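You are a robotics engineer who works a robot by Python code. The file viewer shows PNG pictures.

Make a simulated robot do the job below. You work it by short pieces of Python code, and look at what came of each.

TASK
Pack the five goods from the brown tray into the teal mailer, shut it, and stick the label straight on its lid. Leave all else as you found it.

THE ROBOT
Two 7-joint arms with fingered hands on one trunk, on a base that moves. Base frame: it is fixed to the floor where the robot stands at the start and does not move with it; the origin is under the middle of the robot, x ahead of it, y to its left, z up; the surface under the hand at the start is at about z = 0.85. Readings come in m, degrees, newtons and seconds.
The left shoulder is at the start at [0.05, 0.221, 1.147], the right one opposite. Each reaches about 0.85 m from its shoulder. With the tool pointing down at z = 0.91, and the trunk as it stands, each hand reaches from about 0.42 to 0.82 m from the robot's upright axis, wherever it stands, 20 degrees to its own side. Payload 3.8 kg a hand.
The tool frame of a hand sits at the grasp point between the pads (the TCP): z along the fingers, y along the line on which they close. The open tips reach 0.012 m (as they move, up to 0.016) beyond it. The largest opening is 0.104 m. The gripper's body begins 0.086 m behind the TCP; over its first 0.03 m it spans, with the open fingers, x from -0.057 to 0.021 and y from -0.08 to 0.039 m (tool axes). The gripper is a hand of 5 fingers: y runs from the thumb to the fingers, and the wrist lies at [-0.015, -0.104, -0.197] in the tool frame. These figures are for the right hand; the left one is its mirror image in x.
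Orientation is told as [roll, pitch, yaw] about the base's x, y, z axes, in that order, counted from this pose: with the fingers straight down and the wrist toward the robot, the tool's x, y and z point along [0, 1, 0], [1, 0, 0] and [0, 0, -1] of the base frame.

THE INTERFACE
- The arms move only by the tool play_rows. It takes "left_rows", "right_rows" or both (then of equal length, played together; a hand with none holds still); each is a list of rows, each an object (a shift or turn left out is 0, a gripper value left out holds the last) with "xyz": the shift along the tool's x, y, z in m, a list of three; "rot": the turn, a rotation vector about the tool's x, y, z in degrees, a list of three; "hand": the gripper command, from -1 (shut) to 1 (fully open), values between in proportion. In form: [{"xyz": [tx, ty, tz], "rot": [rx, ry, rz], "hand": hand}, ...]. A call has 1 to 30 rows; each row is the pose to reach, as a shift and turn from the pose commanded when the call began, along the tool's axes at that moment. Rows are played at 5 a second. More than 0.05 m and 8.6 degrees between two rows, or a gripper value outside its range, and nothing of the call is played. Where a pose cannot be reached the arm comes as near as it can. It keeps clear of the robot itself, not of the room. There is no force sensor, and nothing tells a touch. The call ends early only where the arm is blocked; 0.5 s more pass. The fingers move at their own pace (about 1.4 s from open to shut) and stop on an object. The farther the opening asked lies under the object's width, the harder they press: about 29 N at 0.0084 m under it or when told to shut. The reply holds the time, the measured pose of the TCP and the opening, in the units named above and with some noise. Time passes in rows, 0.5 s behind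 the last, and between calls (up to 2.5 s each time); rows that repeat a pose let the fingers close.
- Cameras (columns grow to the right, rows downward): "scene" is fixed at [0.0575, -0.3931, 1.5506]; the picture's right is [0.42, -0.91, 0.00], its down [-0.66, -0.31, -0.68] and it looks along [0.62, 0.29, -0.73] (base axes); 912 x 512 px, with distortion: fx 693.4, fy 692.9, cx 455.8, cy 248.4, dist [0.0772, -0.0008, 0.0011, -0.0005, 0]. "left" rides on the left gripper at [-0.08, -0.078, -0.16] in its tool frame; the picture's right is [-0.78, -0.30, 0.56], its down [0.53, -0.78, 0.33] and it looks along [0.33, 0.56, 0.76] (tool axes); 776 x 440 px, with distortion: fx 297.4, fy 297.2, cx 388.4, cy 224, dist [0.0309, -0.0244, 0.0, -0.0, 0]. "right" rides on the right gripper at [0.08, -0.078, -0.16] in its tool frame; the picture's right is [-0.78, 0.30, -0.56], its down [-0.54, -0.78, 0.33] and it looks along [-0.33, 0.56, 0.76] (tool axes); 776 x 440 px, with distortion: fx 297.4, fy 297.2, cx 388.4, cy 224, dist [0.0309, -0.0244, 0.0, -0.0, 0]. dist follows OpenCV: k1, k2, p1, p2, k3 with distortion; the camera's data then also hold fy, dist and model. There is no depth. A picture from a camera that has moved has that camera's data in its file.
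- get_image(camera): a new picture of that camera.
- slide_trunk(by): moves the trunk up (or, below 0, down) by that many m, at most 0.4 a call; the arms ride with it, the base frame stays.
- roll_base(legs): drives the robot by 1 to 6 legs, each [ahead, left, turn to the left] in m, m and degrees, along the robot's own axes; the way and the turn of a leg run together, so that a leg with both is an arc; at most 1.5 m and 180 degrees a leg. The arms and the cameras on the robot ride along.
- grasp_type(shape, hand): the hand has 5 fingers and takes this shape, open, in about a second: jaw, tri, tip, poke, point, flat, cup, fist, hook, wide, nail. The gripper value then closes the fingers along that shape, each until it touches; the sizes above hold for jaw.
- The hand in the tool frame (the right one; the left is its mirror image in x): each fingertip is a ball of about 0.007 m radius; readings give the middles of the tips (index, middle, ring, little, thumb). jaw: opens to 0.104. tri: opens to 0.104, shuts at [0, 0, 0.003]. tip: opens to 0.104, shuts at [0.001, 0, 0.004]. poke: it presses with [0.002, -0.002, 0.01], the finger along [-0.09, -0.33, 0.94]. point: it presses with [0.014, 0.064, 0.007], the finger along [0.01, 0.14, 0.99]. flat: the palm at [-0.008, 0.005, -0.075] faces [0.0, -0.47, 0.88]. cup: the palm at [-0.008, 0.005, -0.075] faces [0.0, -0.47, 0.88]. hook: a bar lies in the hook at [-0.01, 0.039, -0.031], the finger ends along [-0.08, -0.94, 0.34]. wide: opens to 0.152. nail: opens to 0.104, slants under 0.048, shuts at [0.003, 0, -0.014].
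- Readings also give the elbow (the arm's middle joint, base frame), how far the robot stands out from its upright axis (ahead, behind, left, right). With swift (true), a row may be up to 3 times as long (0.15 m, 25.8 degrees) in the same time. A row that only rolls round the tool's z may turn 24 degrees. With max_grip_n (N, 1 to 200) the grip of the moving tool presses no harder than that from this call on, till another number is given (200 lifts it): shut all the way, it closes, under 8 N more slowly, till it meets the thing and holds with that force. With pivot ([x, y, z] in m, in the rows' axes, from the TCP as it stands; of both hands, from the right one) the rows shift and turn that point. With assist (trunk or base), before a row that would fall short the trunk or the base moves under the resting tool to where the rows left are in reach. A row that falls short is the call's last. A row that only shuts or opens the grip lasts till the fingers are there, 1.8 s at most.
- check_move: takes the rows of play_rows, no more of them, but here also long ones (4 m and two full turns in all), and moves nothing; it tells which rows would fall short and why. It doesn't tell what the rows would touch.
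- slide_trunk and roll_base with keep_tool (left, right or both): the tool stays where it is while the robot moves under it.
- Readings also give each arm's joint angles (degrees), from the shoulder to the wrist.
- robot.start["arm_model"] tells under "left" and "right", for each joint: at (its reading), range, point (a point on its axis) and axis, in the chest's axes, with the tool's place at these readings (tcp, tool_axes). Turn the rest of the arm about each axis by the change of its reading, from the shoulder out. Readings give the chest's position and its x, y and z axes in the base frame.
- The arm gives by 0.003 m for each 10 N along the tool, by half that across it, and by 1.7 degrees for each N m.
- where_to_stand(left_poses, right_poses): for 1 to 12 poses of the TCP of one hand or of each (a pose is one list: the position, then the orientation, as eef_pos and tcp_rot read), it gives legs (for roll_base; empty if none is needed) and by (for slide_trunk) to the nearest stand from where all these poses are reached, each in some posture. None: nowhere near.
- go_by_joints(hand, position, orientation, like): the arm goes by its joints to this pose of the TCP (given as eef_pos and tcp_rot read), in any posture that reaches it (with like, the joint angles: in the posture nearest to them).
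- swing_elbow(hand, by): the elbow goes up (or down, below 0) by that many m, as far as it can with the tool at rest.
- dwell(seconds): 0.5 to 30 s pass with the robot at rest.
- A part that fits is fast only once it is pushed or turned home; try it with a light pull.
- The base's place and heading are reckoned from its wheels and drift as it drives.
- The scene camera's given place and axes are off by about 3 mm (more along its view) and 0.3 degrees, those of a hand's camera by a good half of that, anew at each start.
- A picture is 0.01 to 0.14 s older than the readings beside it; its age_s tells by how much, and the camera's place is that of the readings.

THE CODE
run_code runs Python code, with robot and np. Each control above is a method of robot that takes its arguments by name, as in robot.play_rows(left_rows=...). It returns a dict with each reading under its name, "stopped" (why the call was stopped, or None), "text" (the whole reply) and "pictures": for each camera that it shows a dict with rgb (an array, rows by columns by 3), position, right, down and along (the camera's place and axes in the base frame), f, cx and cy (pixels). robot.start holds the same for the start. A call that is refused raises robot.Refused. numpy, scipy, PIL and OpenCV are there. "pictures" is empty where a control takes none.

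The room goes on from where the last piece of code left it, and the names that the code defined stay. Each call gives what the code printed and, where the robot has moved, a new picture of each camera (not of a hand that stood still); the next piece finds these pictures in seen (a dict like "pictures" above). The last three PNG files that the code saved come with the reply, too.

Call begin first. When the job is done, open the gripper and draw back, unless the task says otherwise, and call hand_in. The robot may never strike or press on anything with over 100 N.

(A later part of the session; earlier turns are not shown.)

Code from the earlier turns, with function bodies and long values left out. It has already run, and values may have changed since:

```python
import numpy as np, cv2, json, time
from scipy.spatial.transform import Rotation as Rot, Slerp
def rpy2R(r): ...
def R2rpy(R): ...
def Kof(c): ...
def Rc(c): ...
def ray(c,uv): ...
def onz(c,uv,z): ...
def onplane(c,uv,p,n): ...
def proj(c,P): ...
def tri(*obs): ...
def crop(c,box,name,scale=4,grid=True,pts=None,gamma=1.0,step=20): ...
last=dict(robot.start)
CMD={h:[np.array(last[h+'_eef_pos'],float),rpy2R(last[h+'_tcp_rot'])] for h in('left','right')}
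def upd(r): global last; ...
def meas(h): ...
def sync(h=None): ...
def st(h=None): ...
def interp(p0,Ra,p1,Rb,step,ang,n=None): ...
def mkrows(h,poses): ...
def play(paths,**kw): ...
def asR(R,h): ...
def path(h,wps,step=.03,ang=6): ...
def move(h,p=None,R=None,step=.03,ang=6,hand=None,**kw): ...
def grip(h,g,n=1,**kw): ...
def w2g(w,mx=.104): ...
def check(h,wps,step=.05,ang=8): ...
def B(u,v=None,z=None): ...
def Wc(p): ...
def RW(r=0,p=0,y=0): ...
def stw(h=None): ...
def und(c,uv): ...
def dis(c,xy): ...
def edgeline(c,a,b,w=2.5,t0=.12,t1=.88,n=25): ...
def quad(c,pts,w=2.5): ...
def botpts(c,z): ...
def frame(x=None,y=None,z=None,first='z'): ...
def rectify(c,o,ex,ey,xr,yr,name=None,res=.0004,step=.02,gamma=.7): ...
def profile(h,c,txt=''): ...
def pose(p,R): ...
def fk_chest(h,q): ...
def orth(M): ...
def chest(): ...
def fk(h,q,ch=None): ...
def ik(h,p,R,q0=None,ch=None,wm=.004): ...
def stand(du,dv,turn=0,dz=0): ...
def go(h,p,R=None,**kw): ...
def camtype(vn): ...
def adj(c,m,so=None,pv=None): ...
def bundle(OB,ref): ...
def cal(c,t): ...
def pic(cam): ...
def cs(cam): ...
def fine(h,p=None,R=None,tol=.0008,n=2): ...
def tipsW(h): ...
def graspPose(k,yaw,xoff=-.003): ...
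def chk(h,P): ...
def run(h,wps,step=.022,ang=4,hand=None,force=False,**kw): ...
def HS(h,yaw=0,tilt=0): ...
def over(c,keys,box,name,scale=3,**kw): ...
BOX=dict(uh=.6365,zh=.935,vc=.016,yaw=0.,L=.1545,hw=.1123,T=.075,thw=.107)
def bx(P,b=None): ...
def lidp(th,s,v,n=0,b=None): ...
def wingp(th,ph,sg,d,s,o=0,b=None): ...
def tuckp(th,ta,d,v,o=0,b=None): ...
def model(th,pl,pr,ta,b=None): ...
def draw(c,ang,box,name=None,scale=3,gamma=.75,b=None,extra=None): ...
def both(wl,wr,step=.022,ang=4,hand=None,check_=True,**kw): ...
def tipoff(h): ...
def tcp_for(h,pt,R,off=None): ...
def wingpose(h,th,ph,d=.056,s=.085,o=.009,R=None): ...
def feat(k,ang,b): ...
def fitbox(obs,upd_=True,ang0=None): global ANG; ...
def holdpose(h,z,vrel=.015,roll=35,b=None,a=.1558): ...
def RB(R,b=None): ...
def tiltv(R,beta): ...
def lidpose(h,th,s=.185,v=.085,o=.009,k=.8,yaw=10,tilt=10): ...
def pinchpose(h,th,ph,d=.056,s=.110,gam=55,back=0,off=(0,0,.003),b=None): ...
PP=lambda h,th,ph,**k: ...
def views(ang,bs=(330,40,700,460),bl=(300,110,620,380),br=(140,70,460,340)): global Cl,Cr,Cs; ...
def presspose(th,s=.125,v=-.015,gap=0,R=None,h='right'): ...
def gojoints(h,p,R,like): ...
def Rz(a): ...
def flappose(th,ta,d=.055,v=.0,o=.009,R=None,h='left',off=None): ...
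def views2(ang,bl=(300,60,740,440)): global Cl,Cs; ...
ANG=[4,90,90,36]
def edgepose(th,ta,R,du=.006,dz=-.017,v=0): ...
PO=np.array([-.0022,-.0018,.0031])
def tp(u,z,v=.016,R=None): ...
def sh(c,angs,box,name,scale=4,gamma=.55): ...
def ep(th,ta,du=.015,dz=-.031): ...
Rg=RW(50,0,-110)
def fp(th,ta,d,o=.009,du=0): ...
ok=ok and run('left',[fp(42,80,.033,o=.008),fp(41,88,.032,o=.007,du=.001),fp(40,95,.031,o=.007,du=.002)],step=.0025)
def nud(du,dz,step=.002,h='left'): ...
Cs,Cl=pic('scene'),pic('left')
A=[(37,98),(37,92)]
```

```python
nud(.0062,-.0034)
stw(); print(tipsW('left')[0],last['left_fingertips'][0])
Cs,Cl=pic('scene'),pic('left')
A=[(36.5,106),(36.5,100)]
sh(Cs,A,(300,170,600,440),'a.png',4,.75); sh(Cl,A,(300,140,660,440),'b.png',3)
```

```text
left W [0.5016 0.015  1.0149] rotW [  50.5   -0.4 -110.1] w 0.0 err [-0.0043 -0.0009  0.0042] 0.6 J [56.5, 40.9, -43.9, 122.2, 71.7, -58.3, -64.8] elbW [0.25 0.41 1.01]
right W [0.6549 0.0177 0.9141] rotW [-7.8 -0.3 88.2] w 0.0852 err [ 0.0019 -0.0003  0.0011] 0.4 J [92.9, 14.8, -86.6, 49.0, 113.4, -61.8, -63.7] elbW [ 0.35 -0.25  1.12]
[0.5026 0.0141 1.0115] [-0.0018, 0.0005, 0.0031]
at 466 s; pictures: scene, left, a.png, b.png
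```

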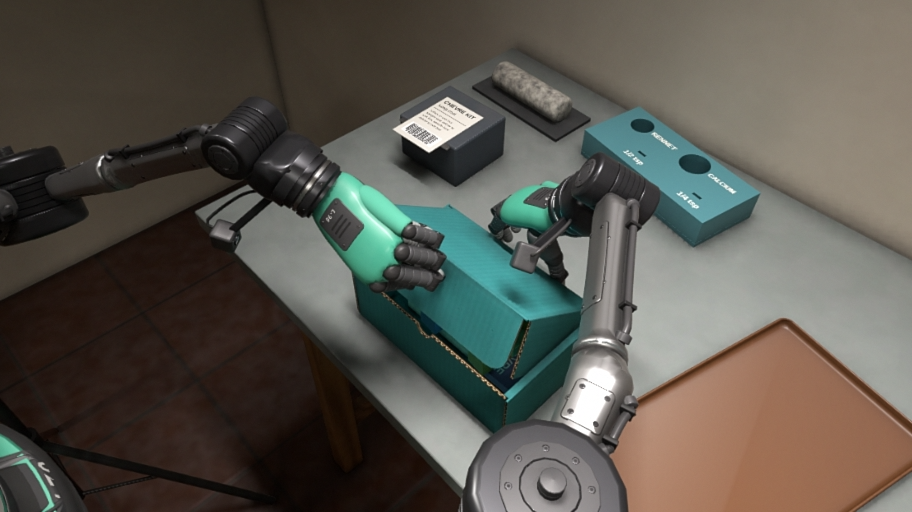

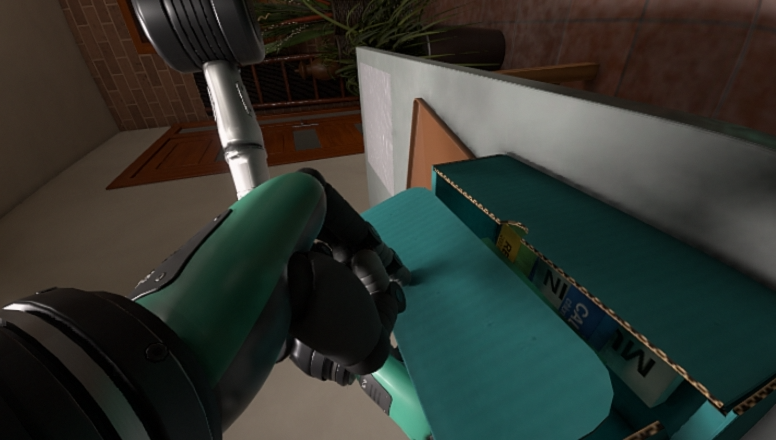

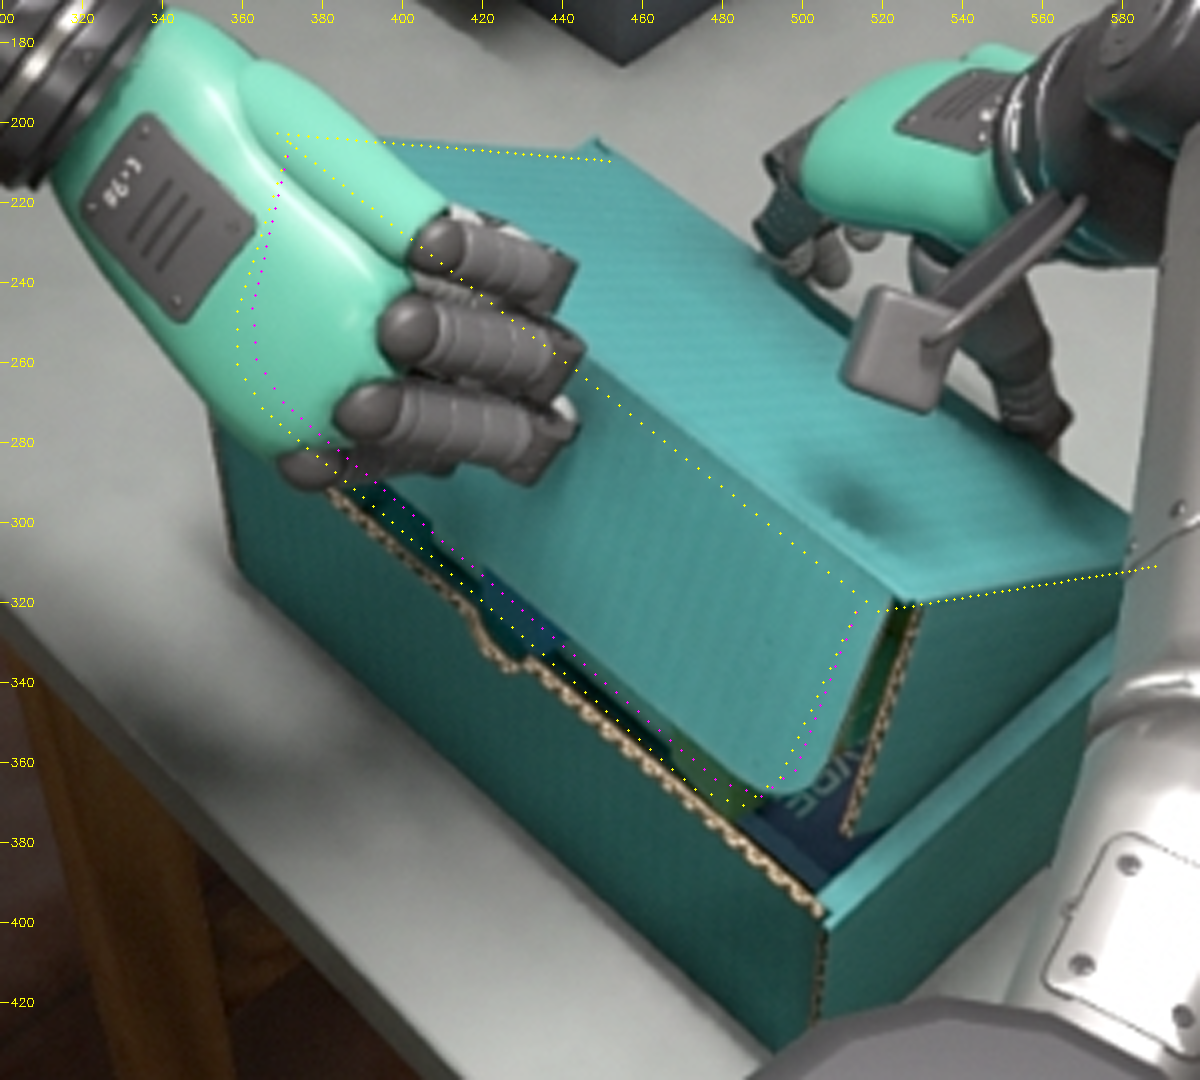

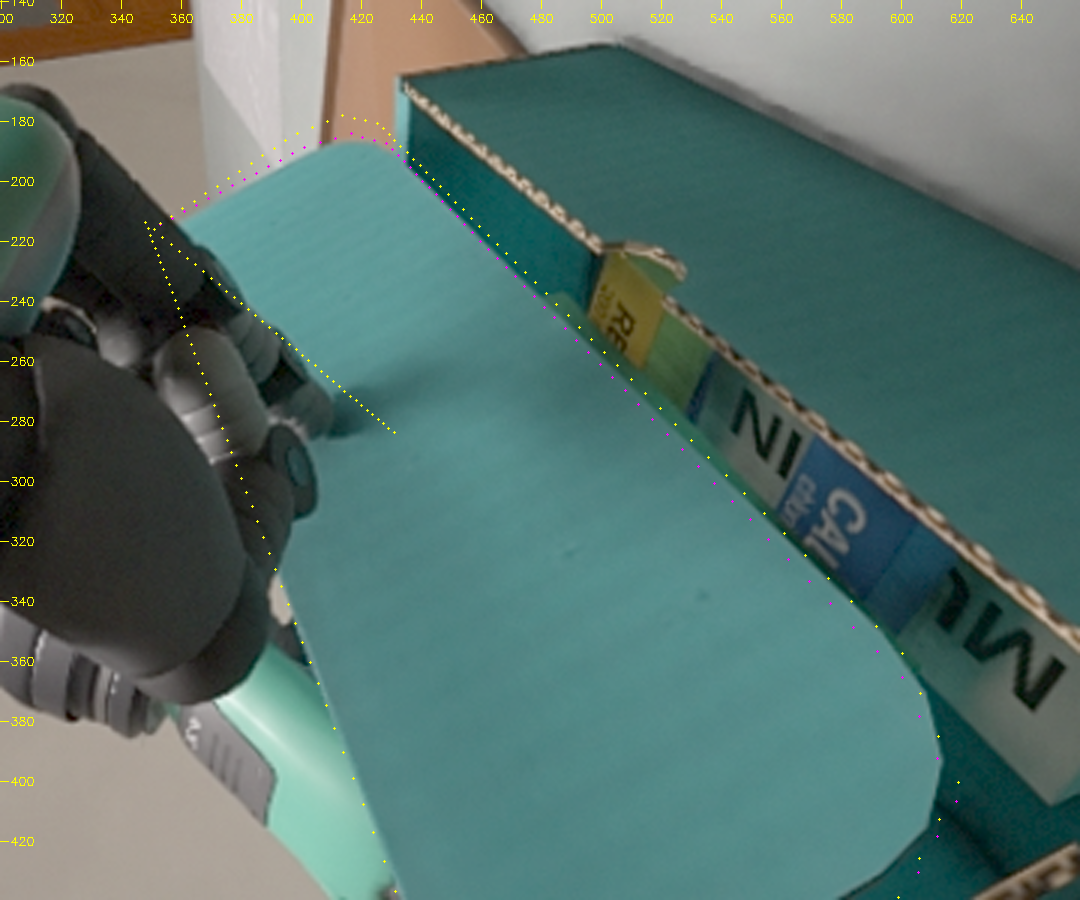

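```python
x=fitbox([(Cs,{'FRt':(507,401),'BLt':(449,204),'lidR':(527.5,320),'FLb':(359,312),'tR':(501,366)}),(Cl,{'FRt':(433,165),'FRb':(507,154),'tR':(419,187),'tL':(613,393)})],ang0=[36.5,90,90,106])
draw(Cs,ANG,(300,170,600,440),'a.png',4); draw(Cl,ANG,(380,130,776,440),'b.png',3,gamma=.55)
th,ta=ANG[0],ANG[3]; print('r',np.sqrt(.1545**2+.075**2+2*.1545*.075*np.cos(np.radians(ta))), tuckp(th,ta,.075,0), tipsW('left')[0])
```

```text
uh 0.6393 vc 0.0184 yaw 2.3 | lid 35.4 wL 90.0 wR 90.0 tuck 107.1 max res 4.0
r 0.15056739672998418 [0.49   0.0125 0.9532] [0.5026 0.0141 1.0115]
at 466 s; pictures: a.png, b.png
```

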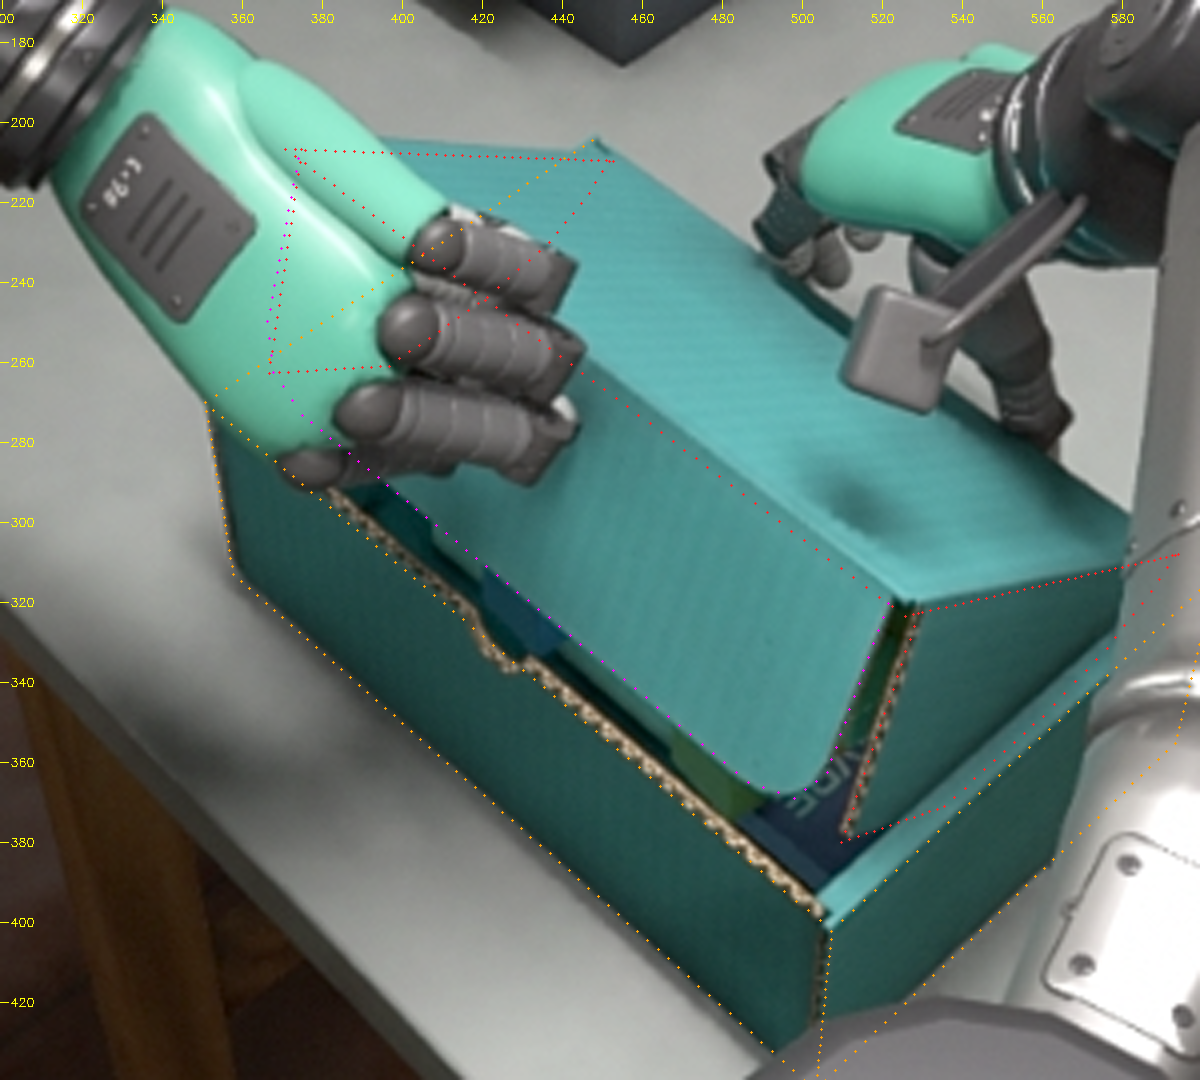

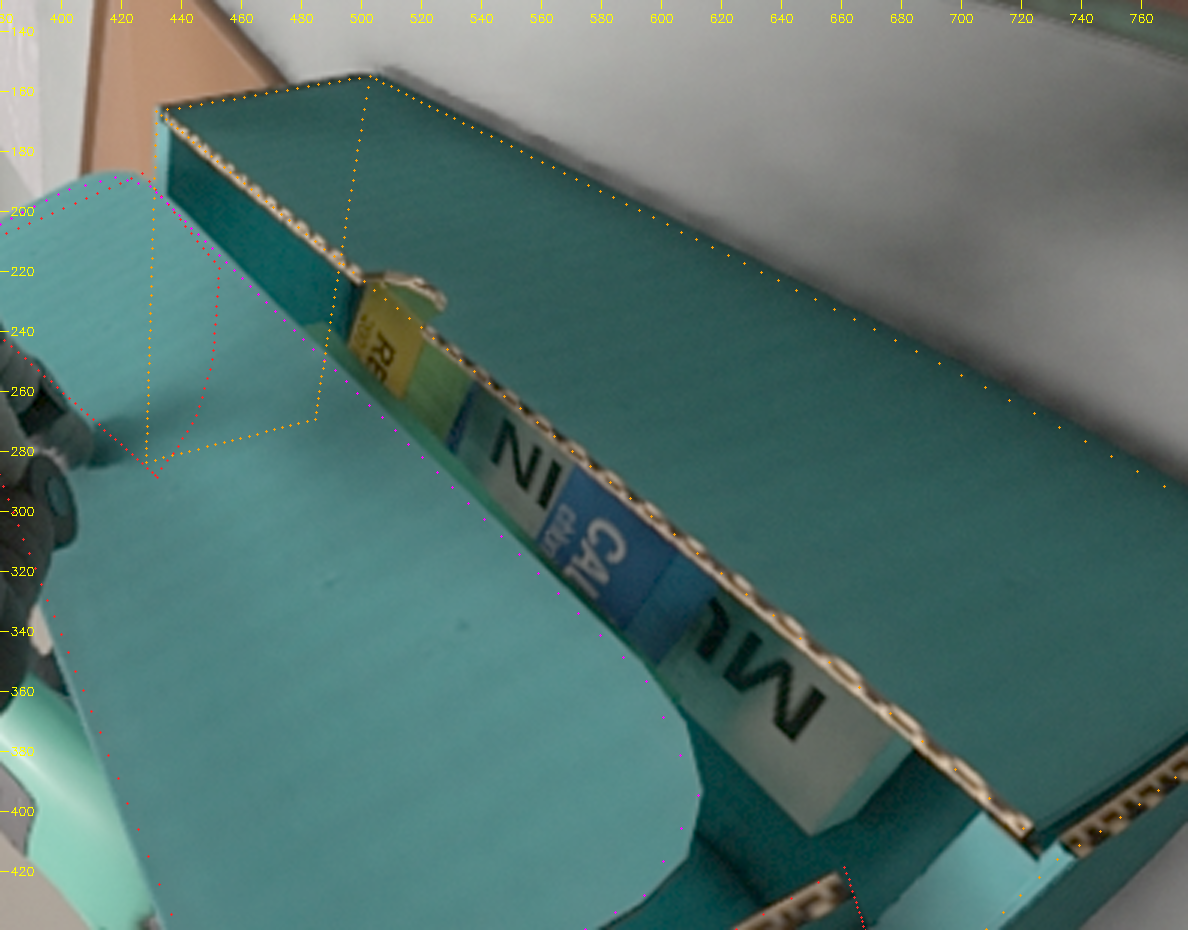

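```python
def arc(dth,dr=0,n=None,uh=None):
    "swing the commanded left pose about the hinge"
    p0=Wc(CMD['left'][0]); off=Wc(CMD['left'][1]@PO); t=p0+off
    Q=Rot.from_euler('z',BOX['yaw'],degrees=True).as_matrix(); H=np.array([BOX['uh'],BOX['vc'],BOX['zh']])
    l=Q.T@(t-H); a,z=-l[0],l[2]; r=np.hypot(a,z); ph=np.arctan2(z,a); n=n or max(2,int(abs(dth)/1.0)); w=[]
    for k in range(1,n+1):
        rr=r+dr*min(1,2*k/n); pp=ph+np.radians(dth)*k/n
        w.append((H+Q@np.array([-rr*np.cos(pp),l[1],rr*np.sin(pp)])-off,CMD['left'][1]))
    return run('left',w,step=.01)
arc(-4,-.001)
stw(); print(tipsW('left')[0],last['left_fingertips'][0])
Cs,Cl=pic('scene'),pic('left')
draw(Cs,(32,90,90,109),(300,170,600,440),'a.png',4); draw(Cl,(32,90,90,109),(380,130,776,440),'b.png',3,gamma=.55)
```

```text
left W [0.4979 0.015  1.0054] rotW [  50.5   -0.4 -110.2] w 0.0 err [-0.0042 -0.0007  0.0045] 0.7 J [55.0, 41.6, -44.3, 123.0, 70.9, -57.2, -64.9] elbW [0.24 0.42 1.  ]
right W [0.6548 0.0177 0.9142] rotW [-7.8 -0.3 88.2] w 0.0852 err [ 0.0018 -0.0003  0.0012] 0.4 J [93.0, 14.7, -86.6, 48.9, 113.4, -61.9, -63.8] elbW [ 0.35 -0.25  1.12]
[0.4986 0.0117 1.0016] [-0.0018, 0.0029, 0.0038]
at 467 s; pictures: scene, left, a.png, b.png
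```

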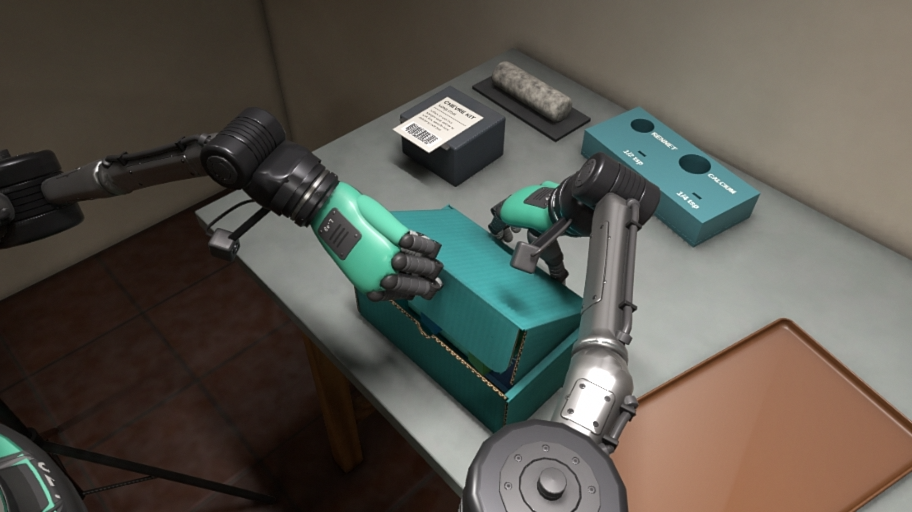

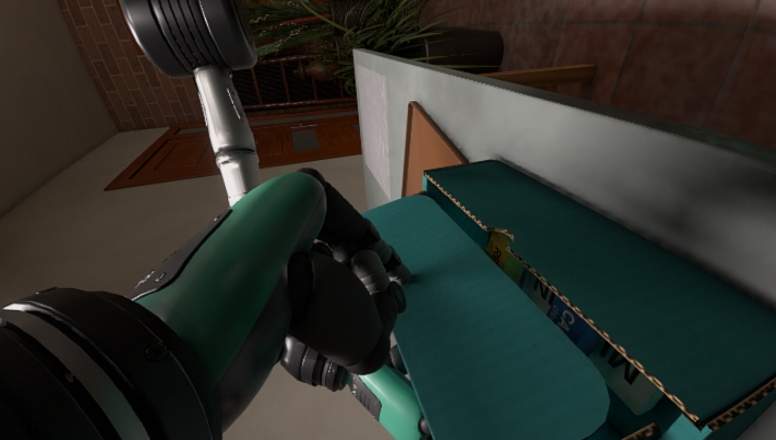

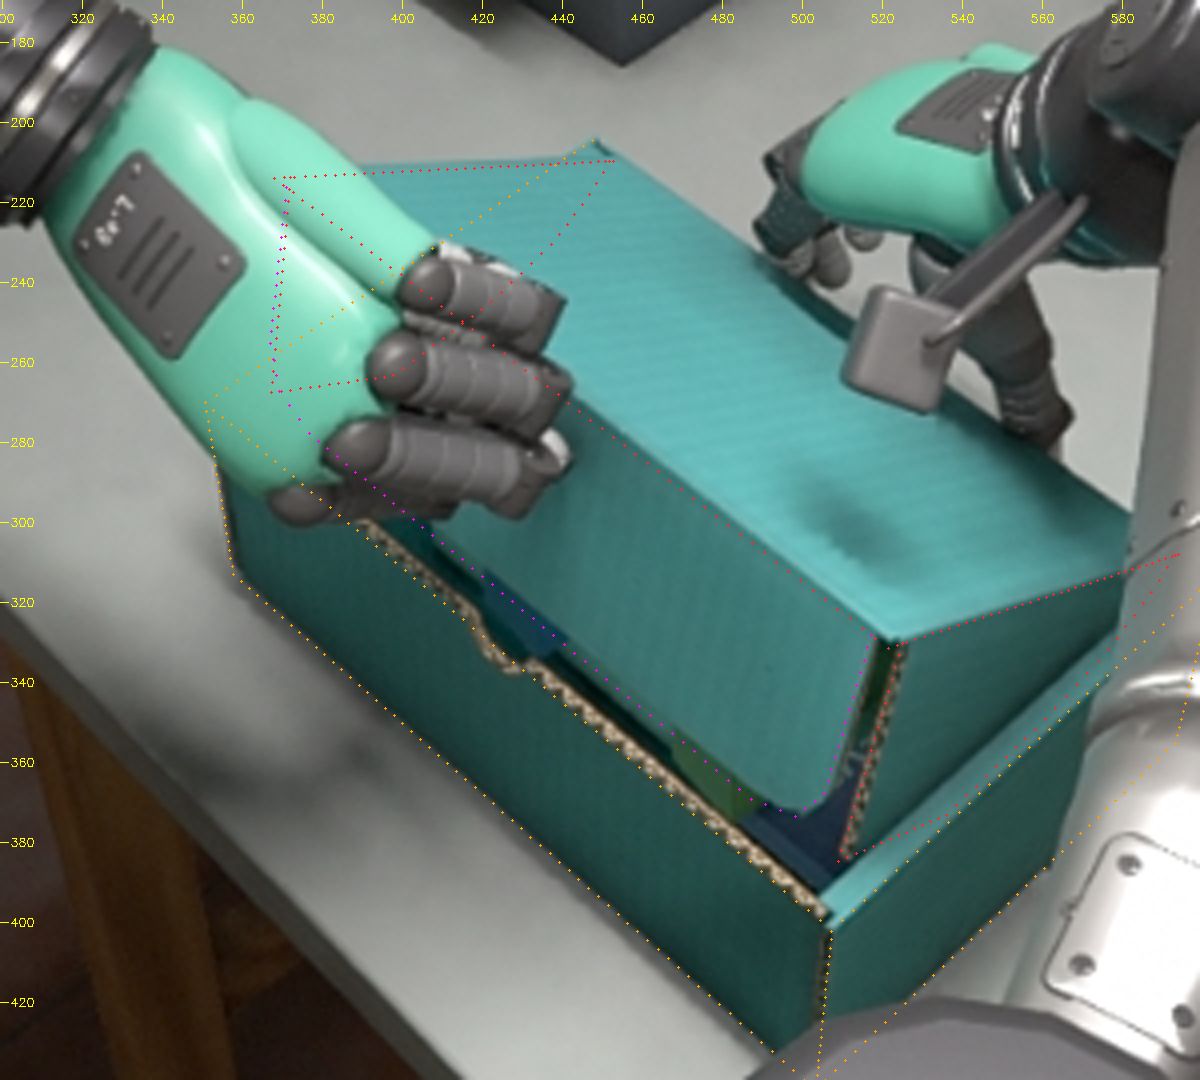

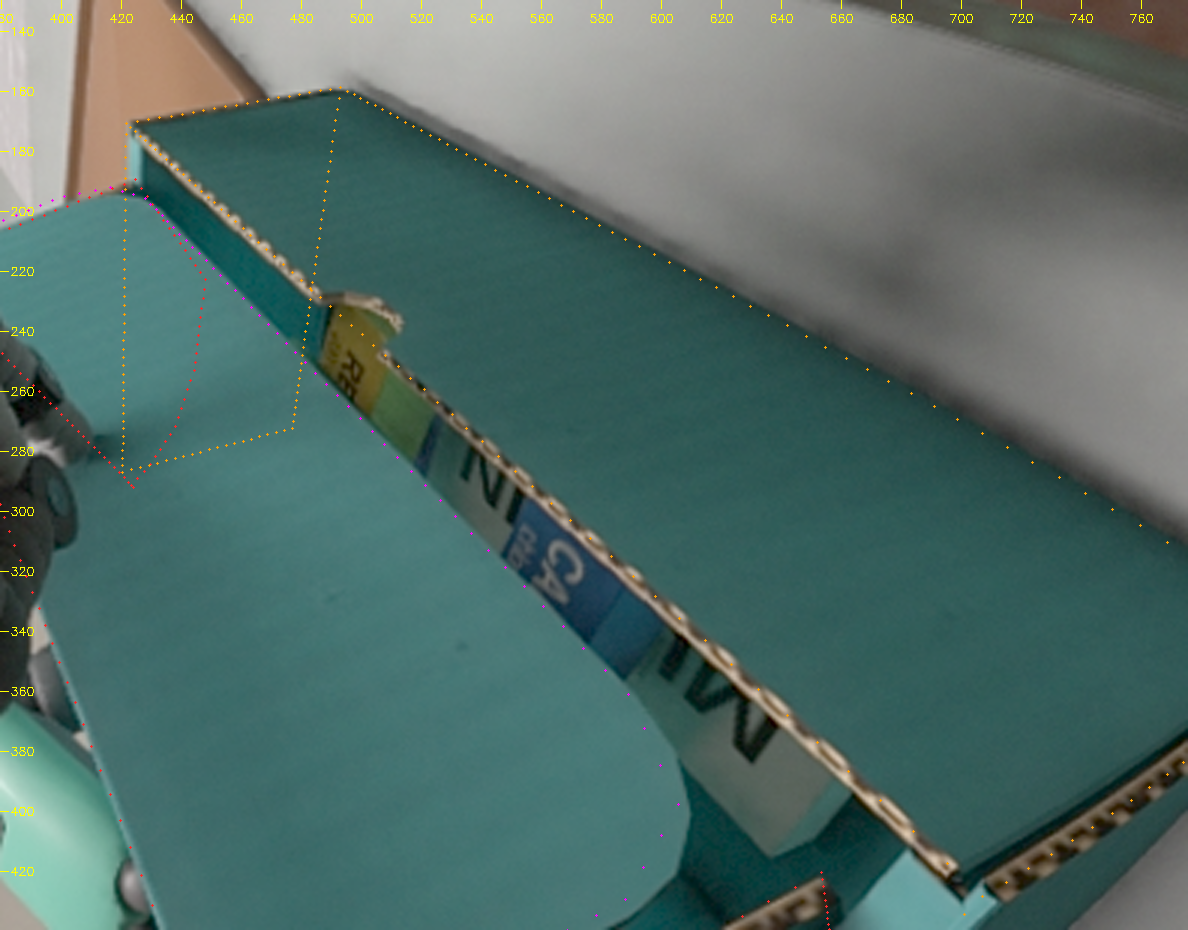

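```python
arc(-11,.0005)
stw(); print(tipsW('left')[0],last['left_fingertips'][0])
Cs,Cl=pic('scene'),pic('left')
draw(Cs,(21,90,90,108),(300,170,600,440),'a.png',4); draw(Cl,(21,90,90,108),(380,130,776,440),'b.png',3,gamma=.55)
```

```text
left W [0.4896 0.013  0.9781] rotW [  50.2   -0.3 -110.2] w 0.0 err [-0.0027 -0.0024  0.0041] 0.4 J [51.0, 43.0, -45.7, 124.5, 68.1, -54.2, -65.4] elbW [0.22 0.42 1.  ]
right W [0.6549 0.0175 0.9142] rotW [-7.8 -0.4 88.2] w 0.0852 err [ 0.0019 -0.0005  0.0012] 0.5 J [93.0, 14.8, -86.6, 49.0, 113.4, -61.8, -63.7] elbW [ 0.35 -0.25  1.12]
[0.4902 0.0124 0.9746] [-0.0022, 0.0003, 0.0028]
at 470 s; pictures: scene, left, a.png, b.png
```

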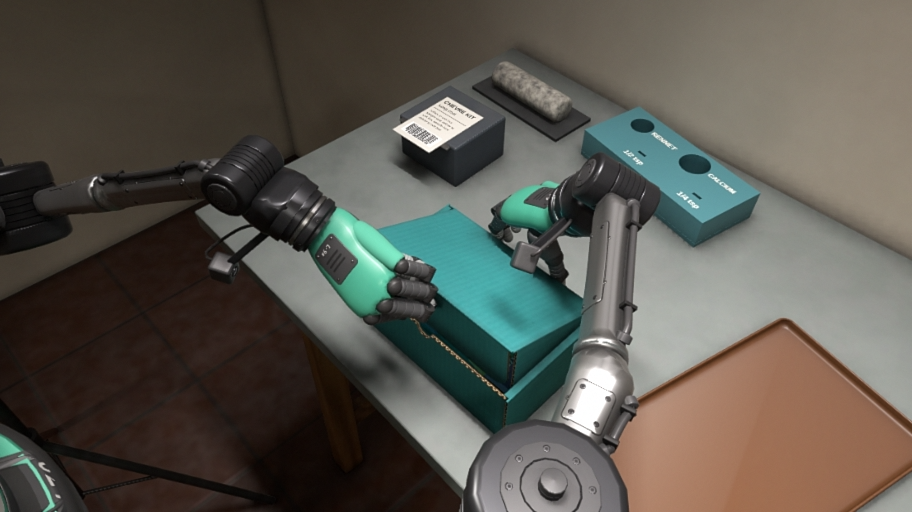

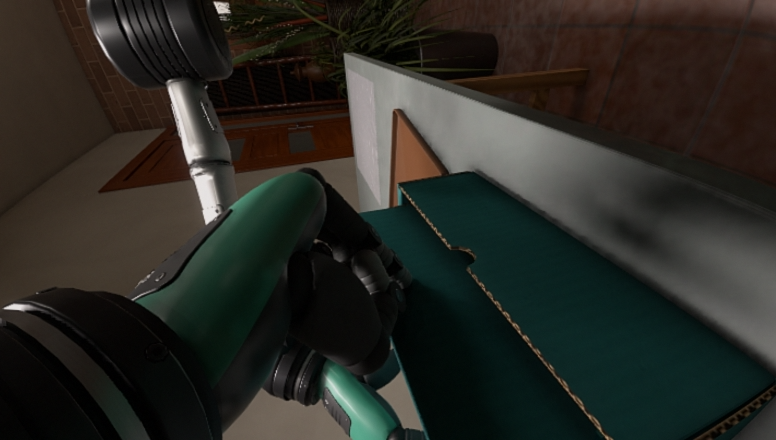

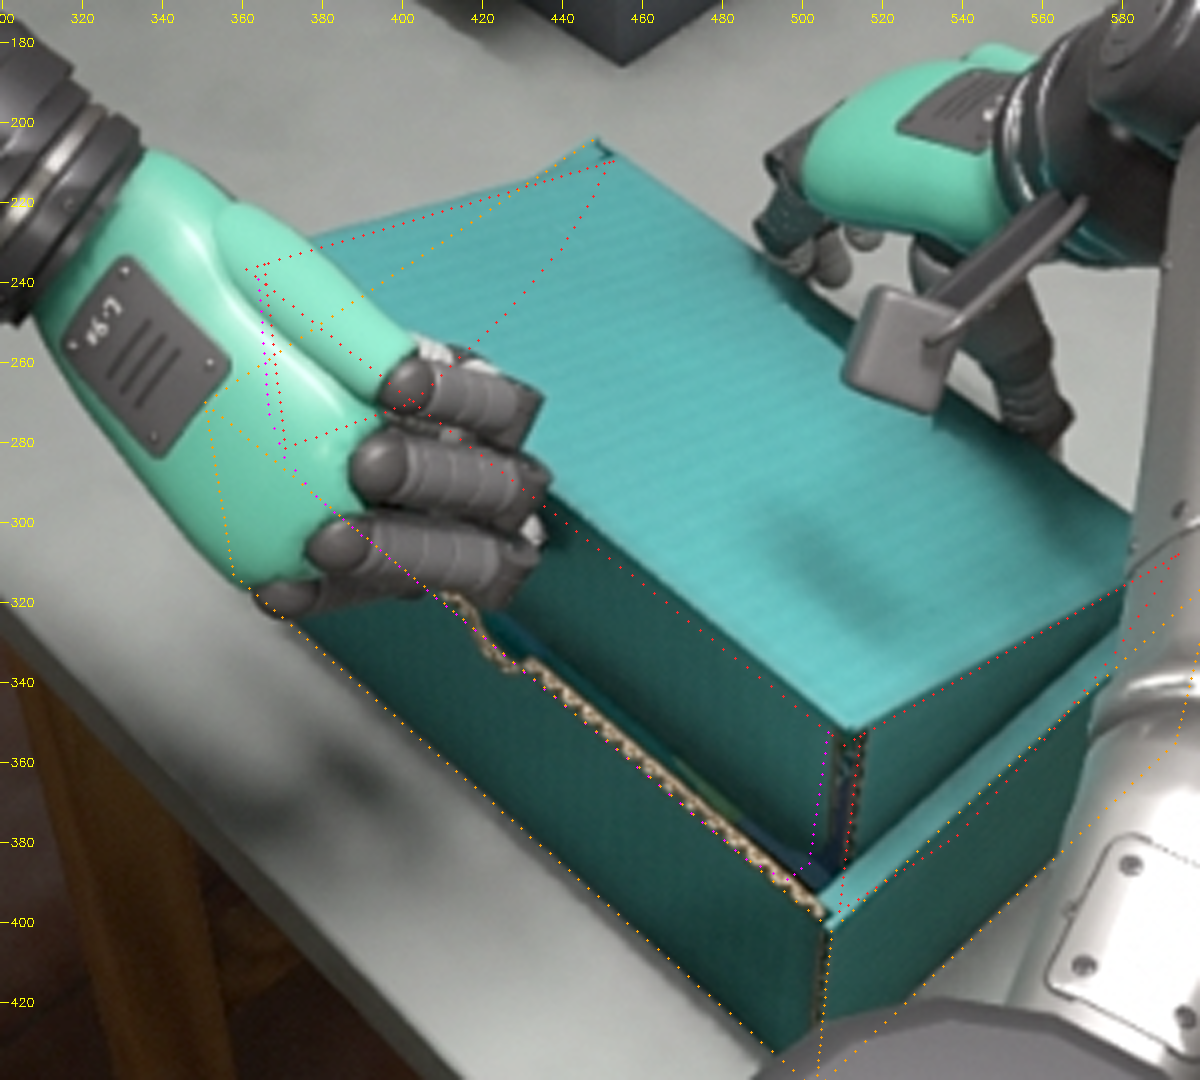

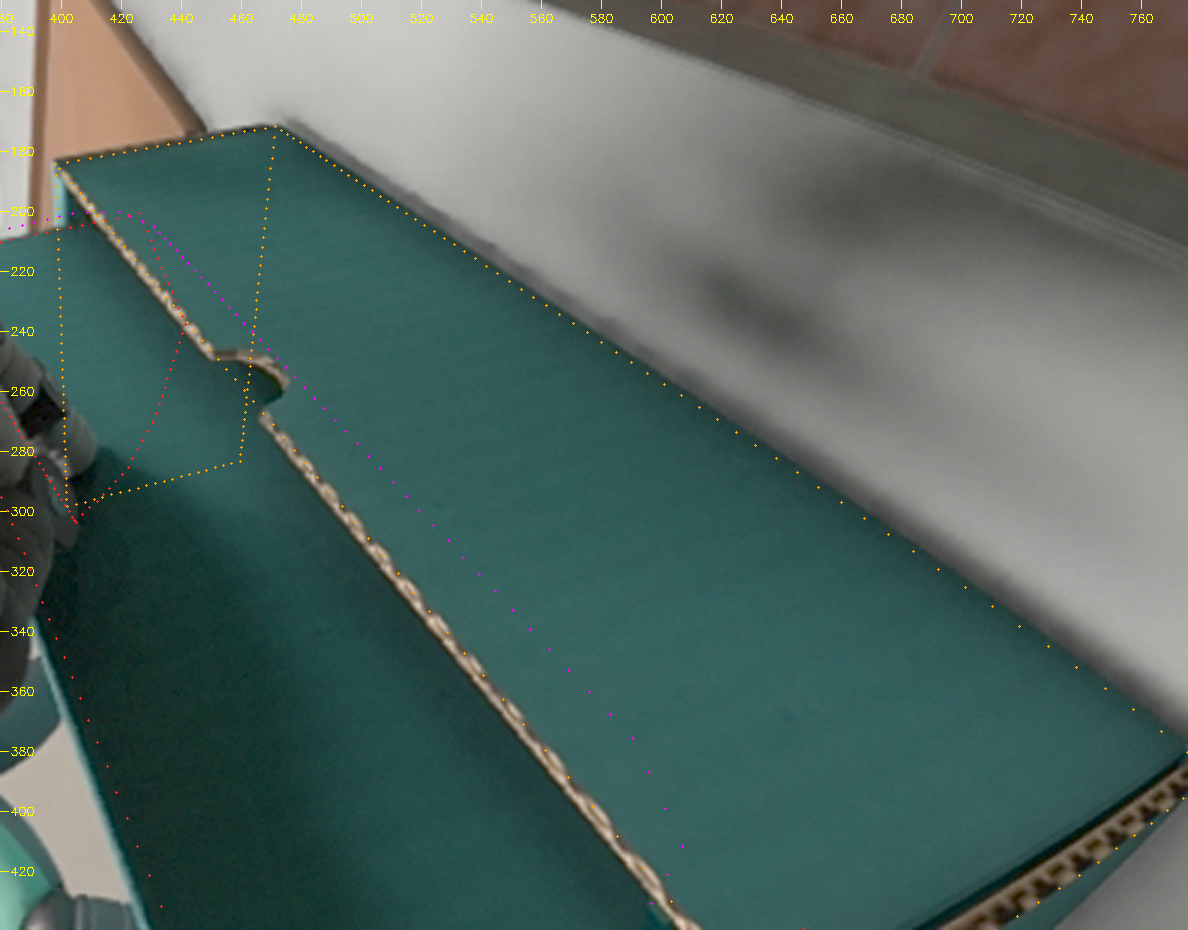

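```python
arc(-2,.008,n=4)
nud(-.02,.006,step=.005)
stw()
Cs,Cl=pic('scene'),pic('left')
draw(Cs,(19,90,90,101),(300,170,600,440),'a.png',4); draw(Cl,(19,90,90,101),(380,130,776,440),'b.png',3,gamma=.55)
```

```text
left W [0.4641 0.0156 0.979 ] rotW [  50.3   -0.2 -109.9] w 0.0 err [0.0008 0.0006 0.0025] 0.4 J [49.0, 45.3, -45.3, 130.2, 65.2, -54.4, -61.2] elbW [0.22 0.43 0.99]
right W [0.6533 0.0164 0.9139] rotW [-7.9 -0.1 88.3] w 0.0852 err [ 0.0003 -0.0016  0.0009] 0.3 J [93.0, 15.1, -86.7, 49.8, 113.3, -61.7, -63.5] elbW [ 0.35 -0.25  1.12]
at 472 s; pictures: scene, left, a.png, b.png
```

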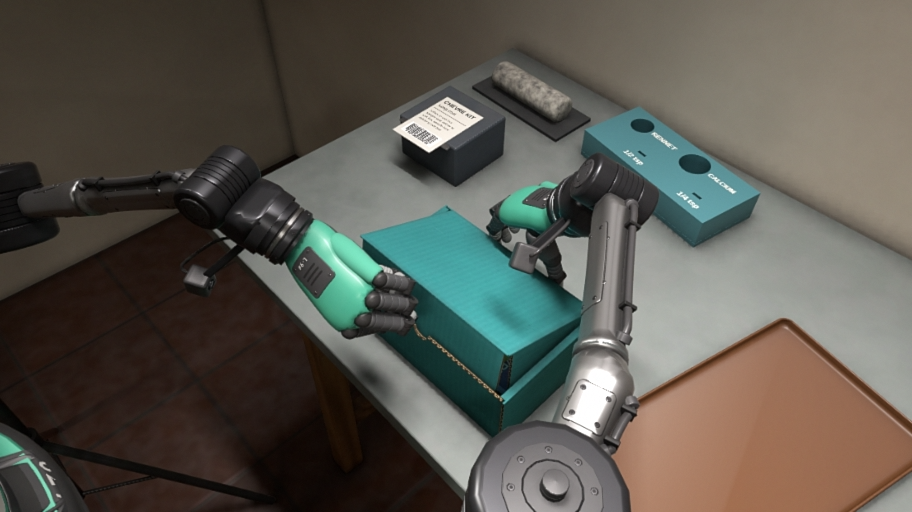

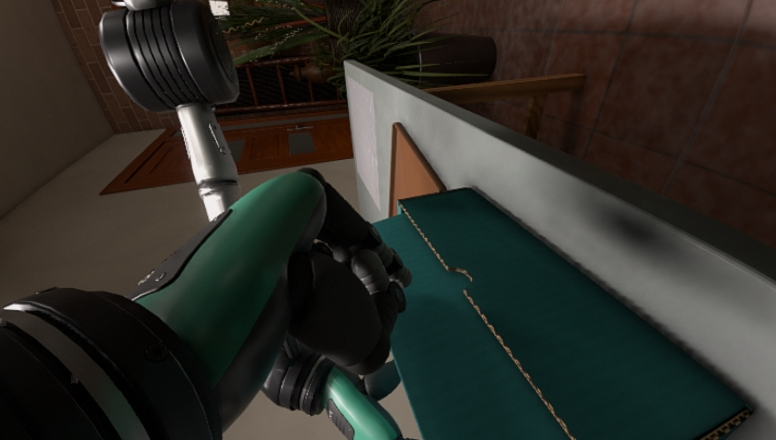

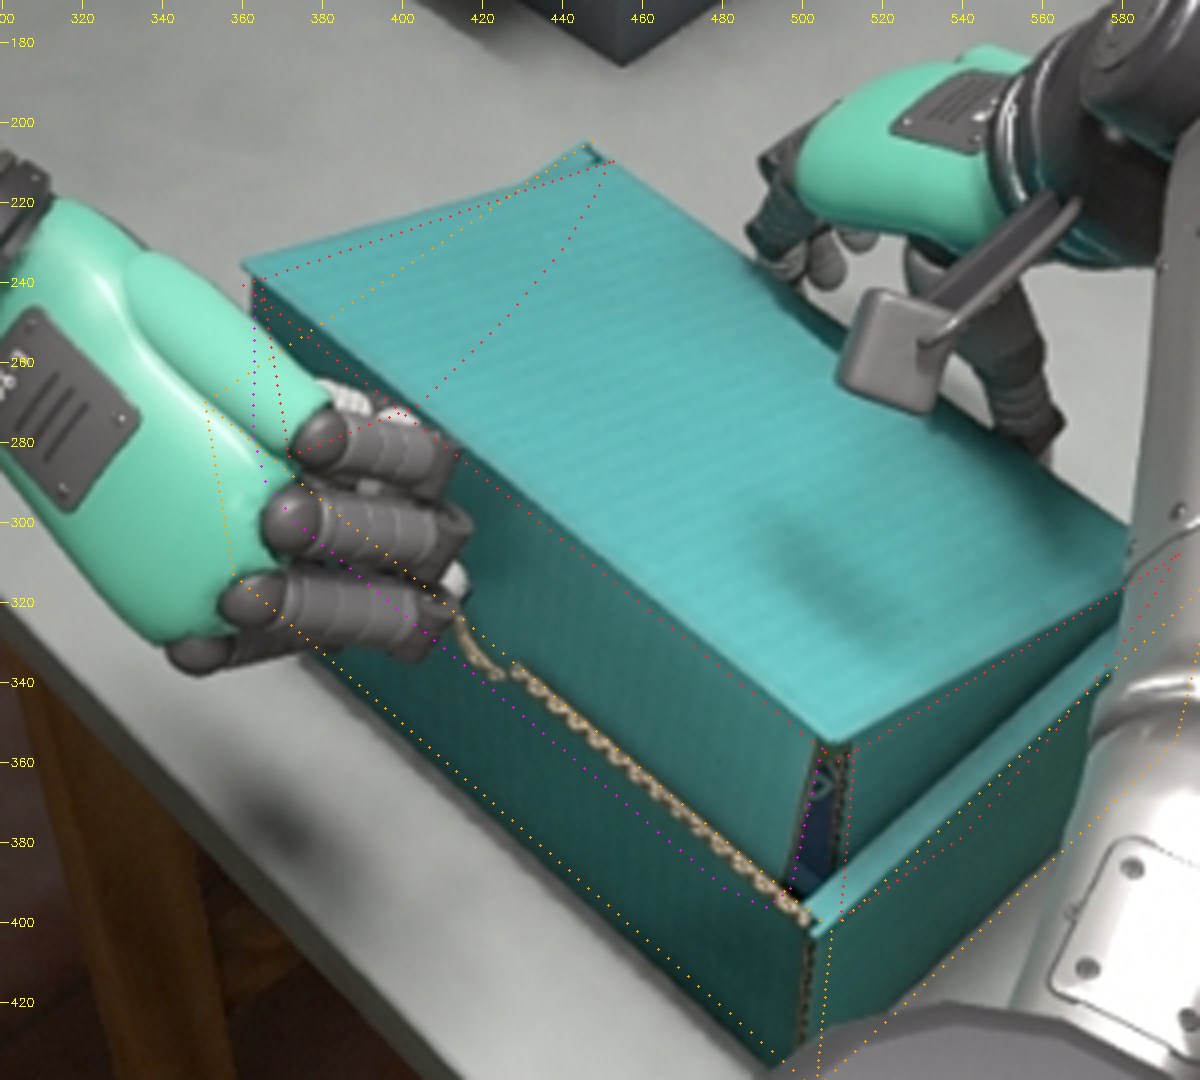

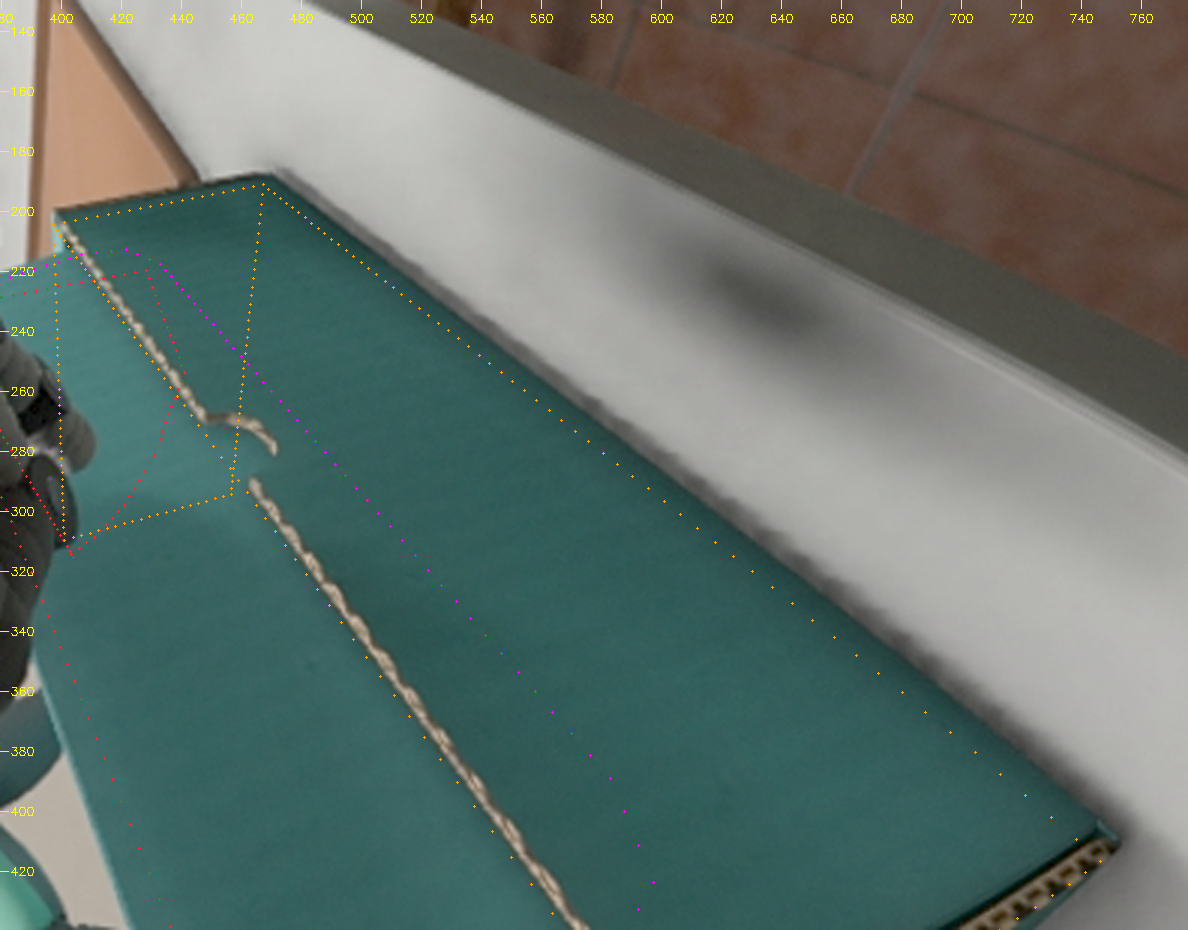

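```python
BOX.update(uh=.6362,vc=.0195,yaw=1.7)
Rq=RW(32,0,-105)
def lp(th,s=.138,v=.012,gap=0):
    e=lidp(th,s,v,-(.009+gap)); return tp(e[0],e[2],e[1],R=Rq)
ok=run('left',[tp(.462,1.015,R=Rg),lp(20,gap=.02)],step=.012)
ok=ok and run('left',[lp(20,gap=.003),lp(15),lp(10),lp(5),lp(2)],step=.004)
stw('left'); print(tipsW('left')[0])
Cs,Cl=pic('scene'),pic('left')
draw(Cs,(2,90,90,91),(300,170,600,440),'a.png',4); draw(Cl,(2,90,90,91),(330,130,726,440),'b.png',3,gamma=.55)
```

```text
left W [0.4985 0.0256 0.9547] rotW [  32.3   -0.3 -104.9] w 0.0 err [ 0.0005 -0.      0.0021] 0.4 J [57.8, 37.7, -47.7, 114.5, 74.3, -67.4, -56.5] elbW [0.26 0.4  1.01]
[0.4981 0.0239 0.9518]
at 479 s; pictures: scene, left, a.png, b.png
```

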